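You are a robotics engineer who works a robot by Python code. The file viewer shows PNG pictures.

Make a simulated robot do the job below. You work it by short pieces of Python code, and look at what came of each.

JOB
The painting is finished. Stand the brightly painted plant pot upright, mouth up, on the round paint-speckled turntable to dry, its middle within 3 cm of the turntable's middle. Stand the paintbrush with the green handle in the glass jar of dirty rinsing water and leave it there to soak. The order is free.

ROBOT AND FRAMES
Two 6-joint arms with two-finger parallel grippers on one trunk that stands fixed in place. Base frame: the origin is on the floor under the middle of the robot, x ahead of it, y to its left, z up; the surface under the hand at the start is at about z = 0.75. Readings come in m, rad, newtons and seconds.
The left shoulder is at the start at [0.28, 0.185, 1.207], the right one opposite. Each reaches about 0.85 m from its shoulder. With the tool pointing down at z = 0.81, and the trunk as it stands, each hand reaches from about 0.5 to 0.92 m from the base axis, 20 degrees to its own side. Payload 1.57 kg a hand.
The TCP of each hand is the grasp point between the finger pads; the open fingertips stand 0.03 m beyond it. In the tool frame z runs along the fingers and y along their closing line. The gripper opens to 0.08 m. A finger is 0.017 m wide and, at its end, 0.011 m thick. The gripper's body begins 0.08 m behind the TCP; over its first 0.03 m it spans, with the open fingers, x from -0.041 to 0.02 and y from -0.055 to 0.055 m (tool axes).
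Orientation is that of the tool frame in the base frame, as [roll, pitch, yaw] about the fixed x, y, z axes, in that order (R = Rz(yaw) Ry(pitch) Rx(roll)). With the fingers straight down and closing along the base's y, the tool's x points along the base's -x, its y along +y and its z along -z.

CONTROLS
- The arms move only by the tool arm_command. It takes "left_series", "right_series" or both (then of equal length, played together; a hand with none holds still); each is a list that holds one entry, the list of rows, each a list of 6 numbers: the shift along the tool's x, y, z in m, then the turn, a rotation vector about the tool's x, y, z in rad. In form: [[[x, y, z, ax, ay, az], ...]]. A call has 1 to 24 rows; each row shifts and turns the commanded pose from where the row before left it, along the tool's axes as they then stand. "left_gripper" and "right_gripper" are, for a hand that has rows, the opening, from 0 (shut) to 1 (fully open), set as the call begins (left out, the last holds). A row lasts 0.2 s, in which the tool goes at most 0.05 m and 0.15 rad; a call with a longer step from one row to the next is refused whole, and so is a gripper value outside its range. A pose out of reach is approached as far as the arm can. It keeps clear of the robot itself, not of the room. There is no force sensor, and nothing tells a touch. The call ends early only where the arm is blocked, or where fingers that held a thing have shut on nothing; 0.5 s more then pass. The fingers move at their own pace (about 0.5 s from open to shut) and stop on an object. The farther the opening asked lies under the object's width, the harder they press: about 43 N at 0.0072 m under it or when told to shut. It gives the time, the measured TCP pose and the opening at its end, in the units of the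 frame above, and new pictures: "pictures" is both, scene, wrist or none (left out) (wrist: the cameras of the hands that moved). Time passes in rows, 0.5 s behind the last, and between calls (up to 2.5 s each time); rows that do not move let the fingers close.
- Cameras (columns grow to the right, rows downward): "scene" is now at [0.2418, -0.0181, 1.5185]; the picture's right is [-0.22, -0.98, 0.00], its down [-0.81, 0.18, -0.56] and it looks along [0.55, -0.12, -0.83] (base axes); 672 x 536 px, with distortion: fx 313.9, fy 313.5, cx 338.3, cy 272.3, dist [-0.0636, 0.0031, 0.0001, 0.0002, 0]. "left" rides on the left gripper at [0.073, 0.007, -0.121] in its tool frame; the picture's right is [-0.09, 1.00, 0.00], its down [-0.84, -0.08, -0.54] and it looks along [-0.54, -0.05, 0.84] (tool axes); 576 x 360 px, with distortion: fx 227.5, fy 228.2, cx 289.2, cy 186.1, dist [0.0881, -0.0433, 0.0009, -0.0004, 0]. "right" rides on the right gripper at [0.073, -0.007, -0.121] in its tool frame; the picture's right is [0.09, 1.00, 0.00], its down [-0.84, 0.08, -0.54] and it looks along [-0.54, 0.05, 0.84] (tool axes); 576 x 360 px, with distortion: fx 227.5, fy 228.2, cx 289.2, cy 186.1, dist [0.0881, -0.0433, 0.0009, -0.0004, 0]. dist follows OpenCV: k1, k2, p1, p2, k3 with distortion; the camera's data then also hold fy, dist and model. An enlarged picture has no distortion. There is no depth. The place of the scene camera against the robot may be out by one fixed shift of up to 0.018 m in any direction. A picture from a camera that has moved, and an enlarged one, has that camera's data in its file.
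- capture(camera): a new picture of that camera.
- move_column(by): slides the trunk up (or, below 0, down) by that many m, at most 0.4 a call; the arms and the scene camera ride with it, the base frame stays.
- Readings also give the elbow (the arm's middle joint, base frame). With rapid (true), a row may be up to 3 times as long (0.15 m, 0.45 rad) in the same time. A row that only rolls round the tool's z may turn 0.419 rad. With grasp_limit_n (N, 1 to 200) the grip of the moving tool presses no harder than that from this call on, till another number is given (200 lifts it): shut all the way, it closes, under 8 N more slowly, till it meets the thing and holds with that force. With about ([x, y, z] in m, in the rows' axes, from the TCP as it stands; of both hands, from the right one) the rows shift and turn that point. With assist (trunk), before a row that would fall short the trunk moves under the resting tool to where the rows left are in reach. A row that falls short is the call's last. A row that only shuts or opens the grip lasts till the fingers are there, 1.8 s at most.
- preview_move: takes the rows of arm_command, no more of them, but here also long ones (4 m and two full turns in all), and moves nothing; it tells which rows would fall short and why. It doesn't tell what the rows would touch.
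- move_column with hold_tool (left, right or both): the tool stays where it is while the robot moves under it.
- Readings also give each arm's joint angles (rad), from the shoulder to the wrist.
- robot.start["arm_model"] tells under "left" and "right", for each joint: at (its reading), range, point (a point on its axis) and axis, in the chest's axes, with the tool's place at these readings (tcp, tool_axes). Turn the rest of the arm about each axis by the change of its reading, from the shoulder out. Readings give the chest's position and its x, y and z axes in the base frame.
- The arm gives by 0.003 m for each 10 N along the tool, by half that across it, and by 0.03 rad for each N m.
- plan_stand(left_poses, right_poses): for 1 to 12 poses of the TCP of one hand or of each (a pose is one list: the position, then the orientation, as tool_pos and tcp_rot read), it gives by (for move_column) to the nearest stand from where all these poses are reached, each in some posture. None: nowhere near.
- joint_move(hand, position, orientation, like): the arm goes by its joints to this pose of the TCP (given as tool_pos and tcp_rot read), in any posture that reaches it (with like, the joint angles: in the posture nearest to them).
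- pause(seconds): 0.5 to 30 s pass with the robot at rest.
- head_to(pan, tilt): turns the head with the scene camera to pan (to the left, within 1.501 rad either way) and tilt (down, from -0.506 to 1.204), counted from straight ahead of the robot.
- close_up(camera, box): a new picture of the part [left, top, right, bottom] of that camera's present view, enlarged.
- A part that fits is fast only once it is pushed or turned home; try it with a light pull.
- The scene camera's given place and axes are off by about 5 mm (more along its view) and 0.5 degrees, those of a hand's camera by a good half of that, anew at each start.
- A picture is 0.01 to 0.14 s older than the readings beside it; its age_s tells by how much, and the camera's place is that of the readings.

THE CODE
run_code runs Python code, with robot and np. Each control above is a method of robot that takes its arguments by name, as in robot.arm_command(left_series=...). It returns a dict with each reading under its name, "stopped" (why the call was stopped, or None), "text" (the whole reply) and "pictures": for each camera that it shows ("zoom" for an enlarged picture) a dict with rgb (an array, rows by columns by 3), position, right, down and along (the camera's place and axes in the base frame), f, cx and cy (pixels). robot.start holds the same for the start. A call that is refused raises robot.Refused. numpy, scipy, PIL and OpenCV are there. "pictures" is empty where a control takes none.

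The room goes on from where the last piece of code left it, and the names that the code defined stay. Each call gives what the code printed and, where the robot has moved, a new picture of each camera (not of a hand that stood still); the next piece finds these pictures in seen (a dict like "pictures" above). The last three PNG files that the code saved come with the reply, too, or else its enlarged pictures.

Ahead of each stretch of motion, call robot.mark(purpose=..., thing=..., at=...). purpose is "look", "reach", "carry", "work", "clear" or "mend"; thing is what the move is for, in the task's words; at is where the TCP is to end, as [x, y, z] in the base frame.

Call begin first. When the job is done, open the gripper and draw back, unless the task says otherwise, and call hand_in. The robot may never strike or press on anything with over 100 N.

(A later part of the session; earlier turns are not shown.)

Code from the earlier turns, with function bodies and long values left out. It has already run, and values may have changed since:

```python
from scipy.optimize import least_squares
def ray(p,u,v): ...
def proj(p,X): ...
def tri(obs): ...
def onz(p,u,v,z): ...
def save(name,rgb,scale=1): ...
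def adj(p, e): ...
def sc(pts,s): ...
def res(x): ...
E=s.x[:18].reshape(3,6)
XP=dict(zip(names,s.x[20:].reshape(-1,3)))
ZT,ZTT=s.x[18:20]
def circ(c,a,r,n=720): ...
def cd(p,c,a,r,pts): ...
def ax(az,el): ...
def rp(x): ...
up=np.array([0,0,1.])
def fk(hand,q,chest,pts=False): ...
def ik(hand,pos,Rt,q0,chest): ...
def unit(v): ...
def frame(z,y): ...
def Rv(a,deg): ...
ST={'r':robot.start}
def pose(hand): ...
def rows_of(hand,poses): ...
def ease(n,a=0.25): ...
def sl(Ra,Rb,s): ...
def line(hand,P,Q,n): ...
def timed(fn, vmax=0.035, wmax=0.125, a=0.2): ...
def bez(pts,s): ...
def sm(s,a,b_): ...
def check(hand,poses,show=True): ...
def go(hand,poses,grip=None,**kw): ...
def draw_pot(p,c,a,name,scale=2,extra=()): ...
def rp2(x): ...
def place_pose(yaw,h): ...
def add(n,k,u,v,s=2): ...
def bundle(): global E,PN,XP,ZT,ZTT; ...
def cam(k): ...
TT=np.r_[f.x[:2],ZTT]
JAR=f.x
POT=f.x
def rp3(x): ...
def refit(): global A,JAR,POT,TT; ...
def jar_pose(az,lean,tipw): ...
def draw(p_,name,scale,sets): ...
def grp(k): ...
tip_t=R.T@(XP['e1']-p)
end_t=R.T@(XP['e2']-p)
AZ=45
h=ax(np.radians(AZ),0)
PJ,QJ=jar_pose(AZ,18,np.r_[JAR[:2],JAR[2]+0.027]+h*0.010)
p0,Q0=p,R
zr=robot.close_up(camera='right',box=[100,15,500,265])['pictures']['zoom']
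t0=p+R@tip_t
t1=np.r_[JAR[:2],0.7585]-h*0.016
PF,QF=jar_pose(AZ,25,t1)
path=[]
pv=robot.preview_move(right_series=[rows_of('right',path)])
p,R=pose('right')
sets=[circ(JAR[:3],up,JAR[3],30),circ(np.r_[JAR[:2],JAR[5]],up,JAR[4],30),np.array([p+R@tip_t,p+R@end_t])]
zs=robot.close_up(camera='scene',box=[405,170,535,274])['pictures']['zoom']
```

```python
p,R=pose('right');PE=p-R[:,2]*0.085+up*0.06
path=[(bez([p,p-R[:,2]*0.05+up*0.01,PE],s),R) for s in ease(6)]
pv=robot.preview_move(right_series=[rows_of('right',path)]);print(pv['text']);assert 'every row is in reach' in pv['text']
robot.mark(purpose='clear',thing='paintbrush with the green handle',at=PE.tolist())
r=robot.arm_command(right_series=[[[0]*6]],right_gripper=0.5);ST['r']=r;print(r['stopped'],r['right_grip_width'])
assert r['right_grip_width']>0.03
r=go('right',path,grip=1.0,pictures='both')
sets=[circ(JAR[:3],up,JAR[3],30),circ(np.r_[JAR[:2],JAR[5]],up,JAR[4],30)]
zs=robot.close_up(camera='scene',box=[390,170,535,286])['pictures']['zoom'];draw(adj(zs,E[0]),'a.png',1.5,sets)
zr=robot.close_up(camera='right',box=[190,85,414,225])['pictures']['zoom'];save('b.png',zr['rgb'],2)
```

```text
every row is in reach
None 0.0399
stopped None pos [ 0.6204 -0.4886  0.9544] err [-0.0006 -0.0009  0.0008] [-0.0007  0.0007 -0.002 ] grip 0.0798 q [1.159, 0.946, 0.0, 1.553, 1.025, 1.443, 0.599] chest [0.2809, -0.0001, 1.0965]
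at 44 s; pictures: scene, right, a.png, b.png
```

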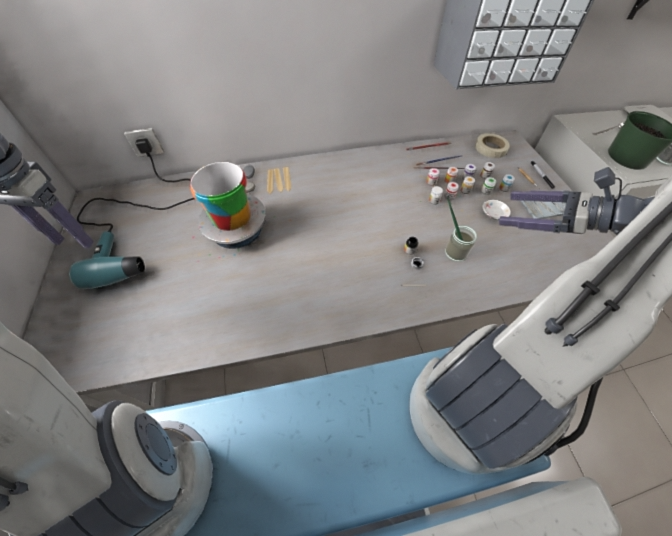

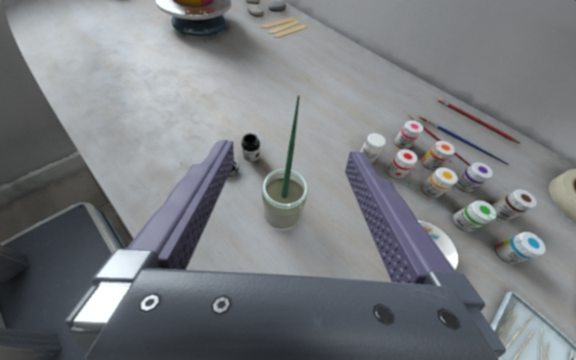

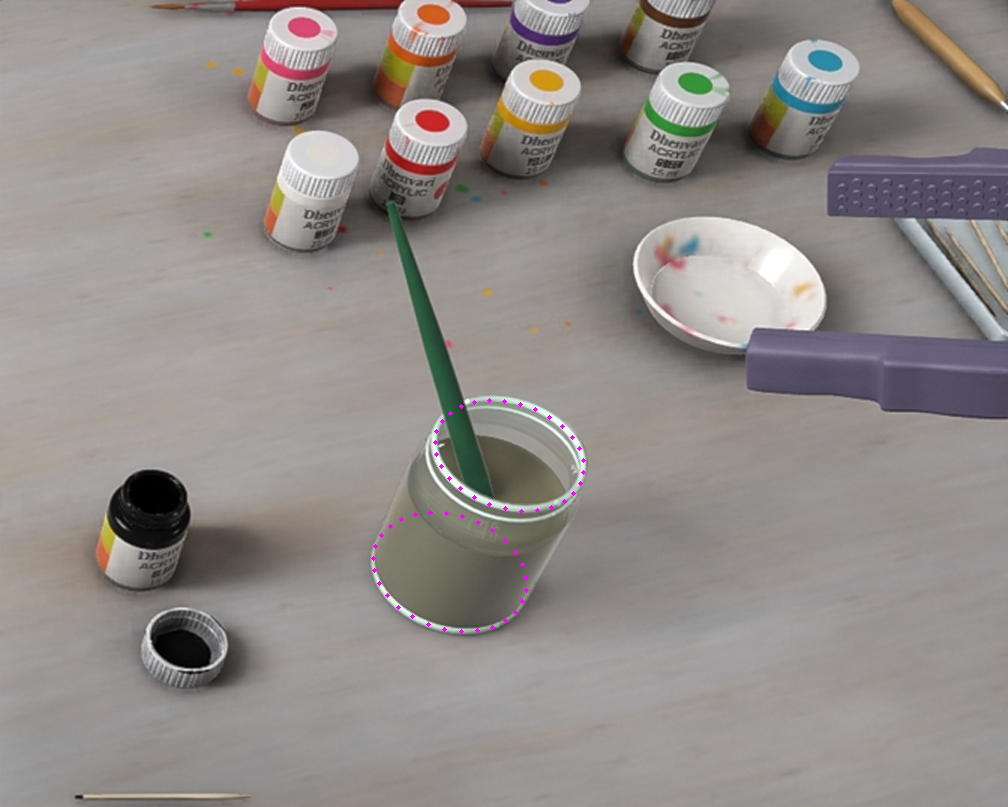

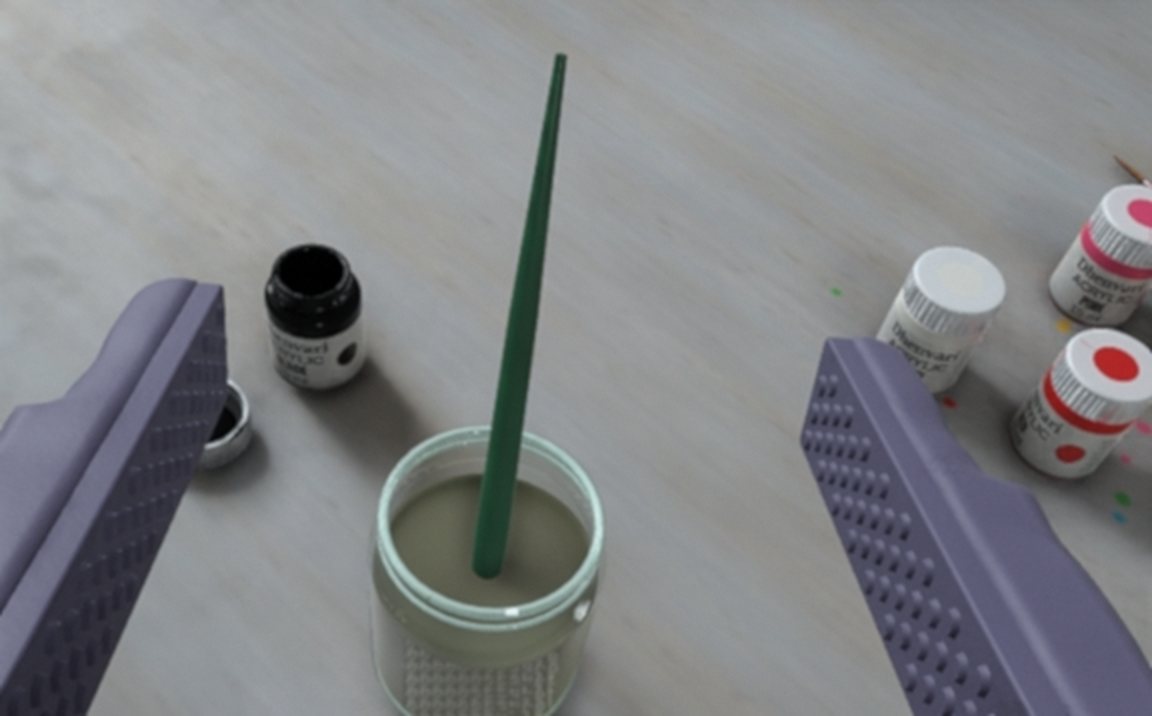

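```python
zs2=robot.close_up(camera='scene',box=[390,170,535,286])['pictures']['zoom'];save('a.png',zs2['rgb'],1.5)
e,_=tri([(adj(zs,E[0]),*sc([(391,204)],1.5)[0]),(adj(zr,E[2]),*sc([(561,55)],2)[0])]);print('handle end',e,_)
zp=robot.close_up(camera='scene',box=[175,160,295,256])['pictures']['zoom'];cp=adj(zp,E[0])
draw_pot(cp,TT+up*POT[6],up,'b.png',scale=1.5,extra=[circ(TT,up,0.09,60)])
f1=least_squares(lambda x:cd(cp,np.r_[x,ZTT],up,POT[7],sc([(382,577),(430,592),(477,593),(540,577),(595,547),(632,505),(645,465)],1.5)),TT[:2])
f2=least_squares(lambda x:cd(cp,np.r_[x,ZTT],up,0.0898,sc([(205,520),(240,620),(330,674),(440,689),(560,667),(670,607),(745,520),(762,430),(715,345)],1.5)),TT[:2])
print('pot offset from turntable middle',np.linalg.norm(f1.x-f2.x))
```

```text
handle end [ 0.7337 -0.3885  0.9047] [0.0002, 0.0002]
pot offset from turntable middle 0.000484009532715211
at 44 s; pictures: a.png, b.png
```

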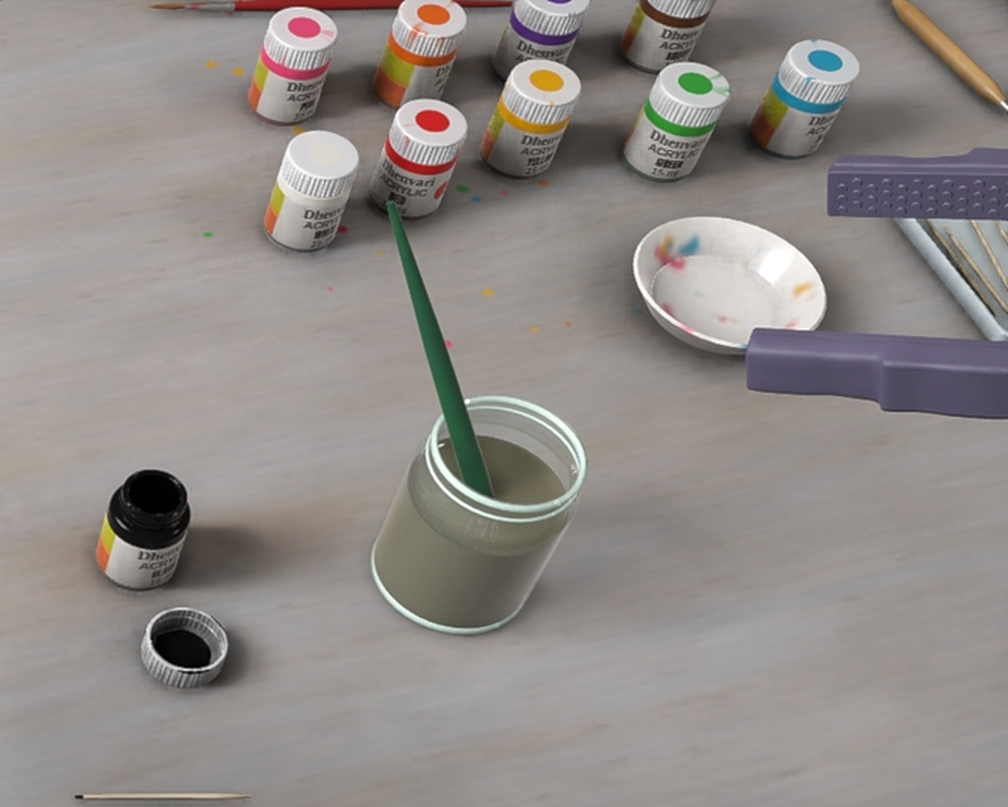

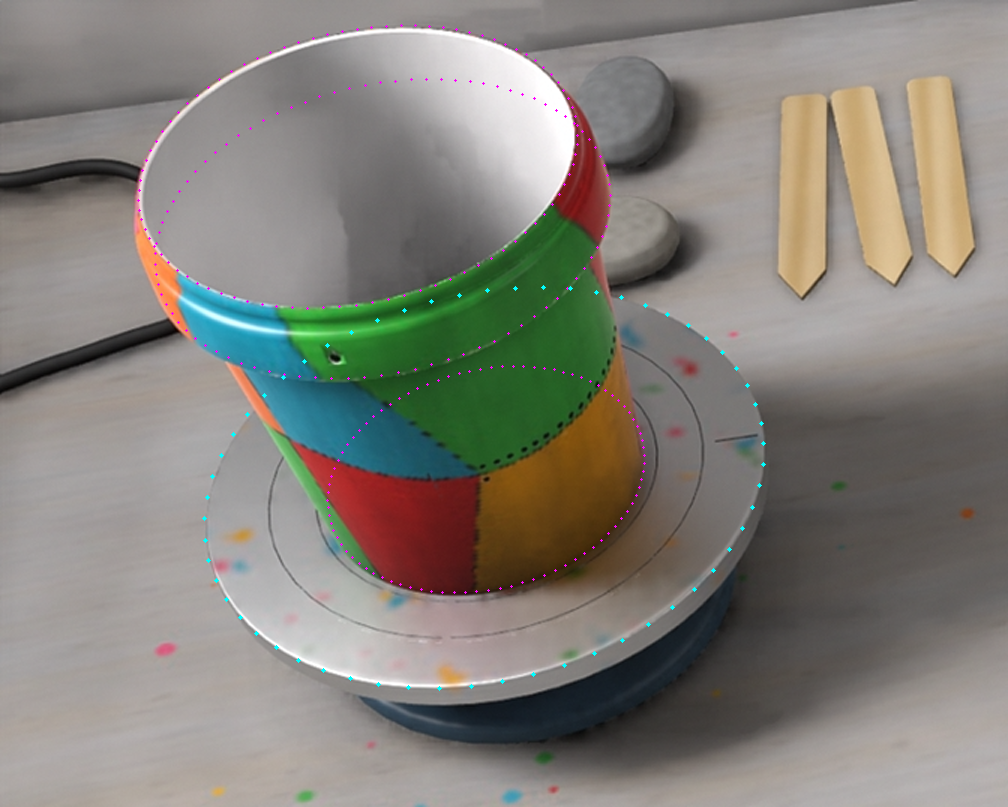

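Request:
hand_in()

```text
Handed in.
```

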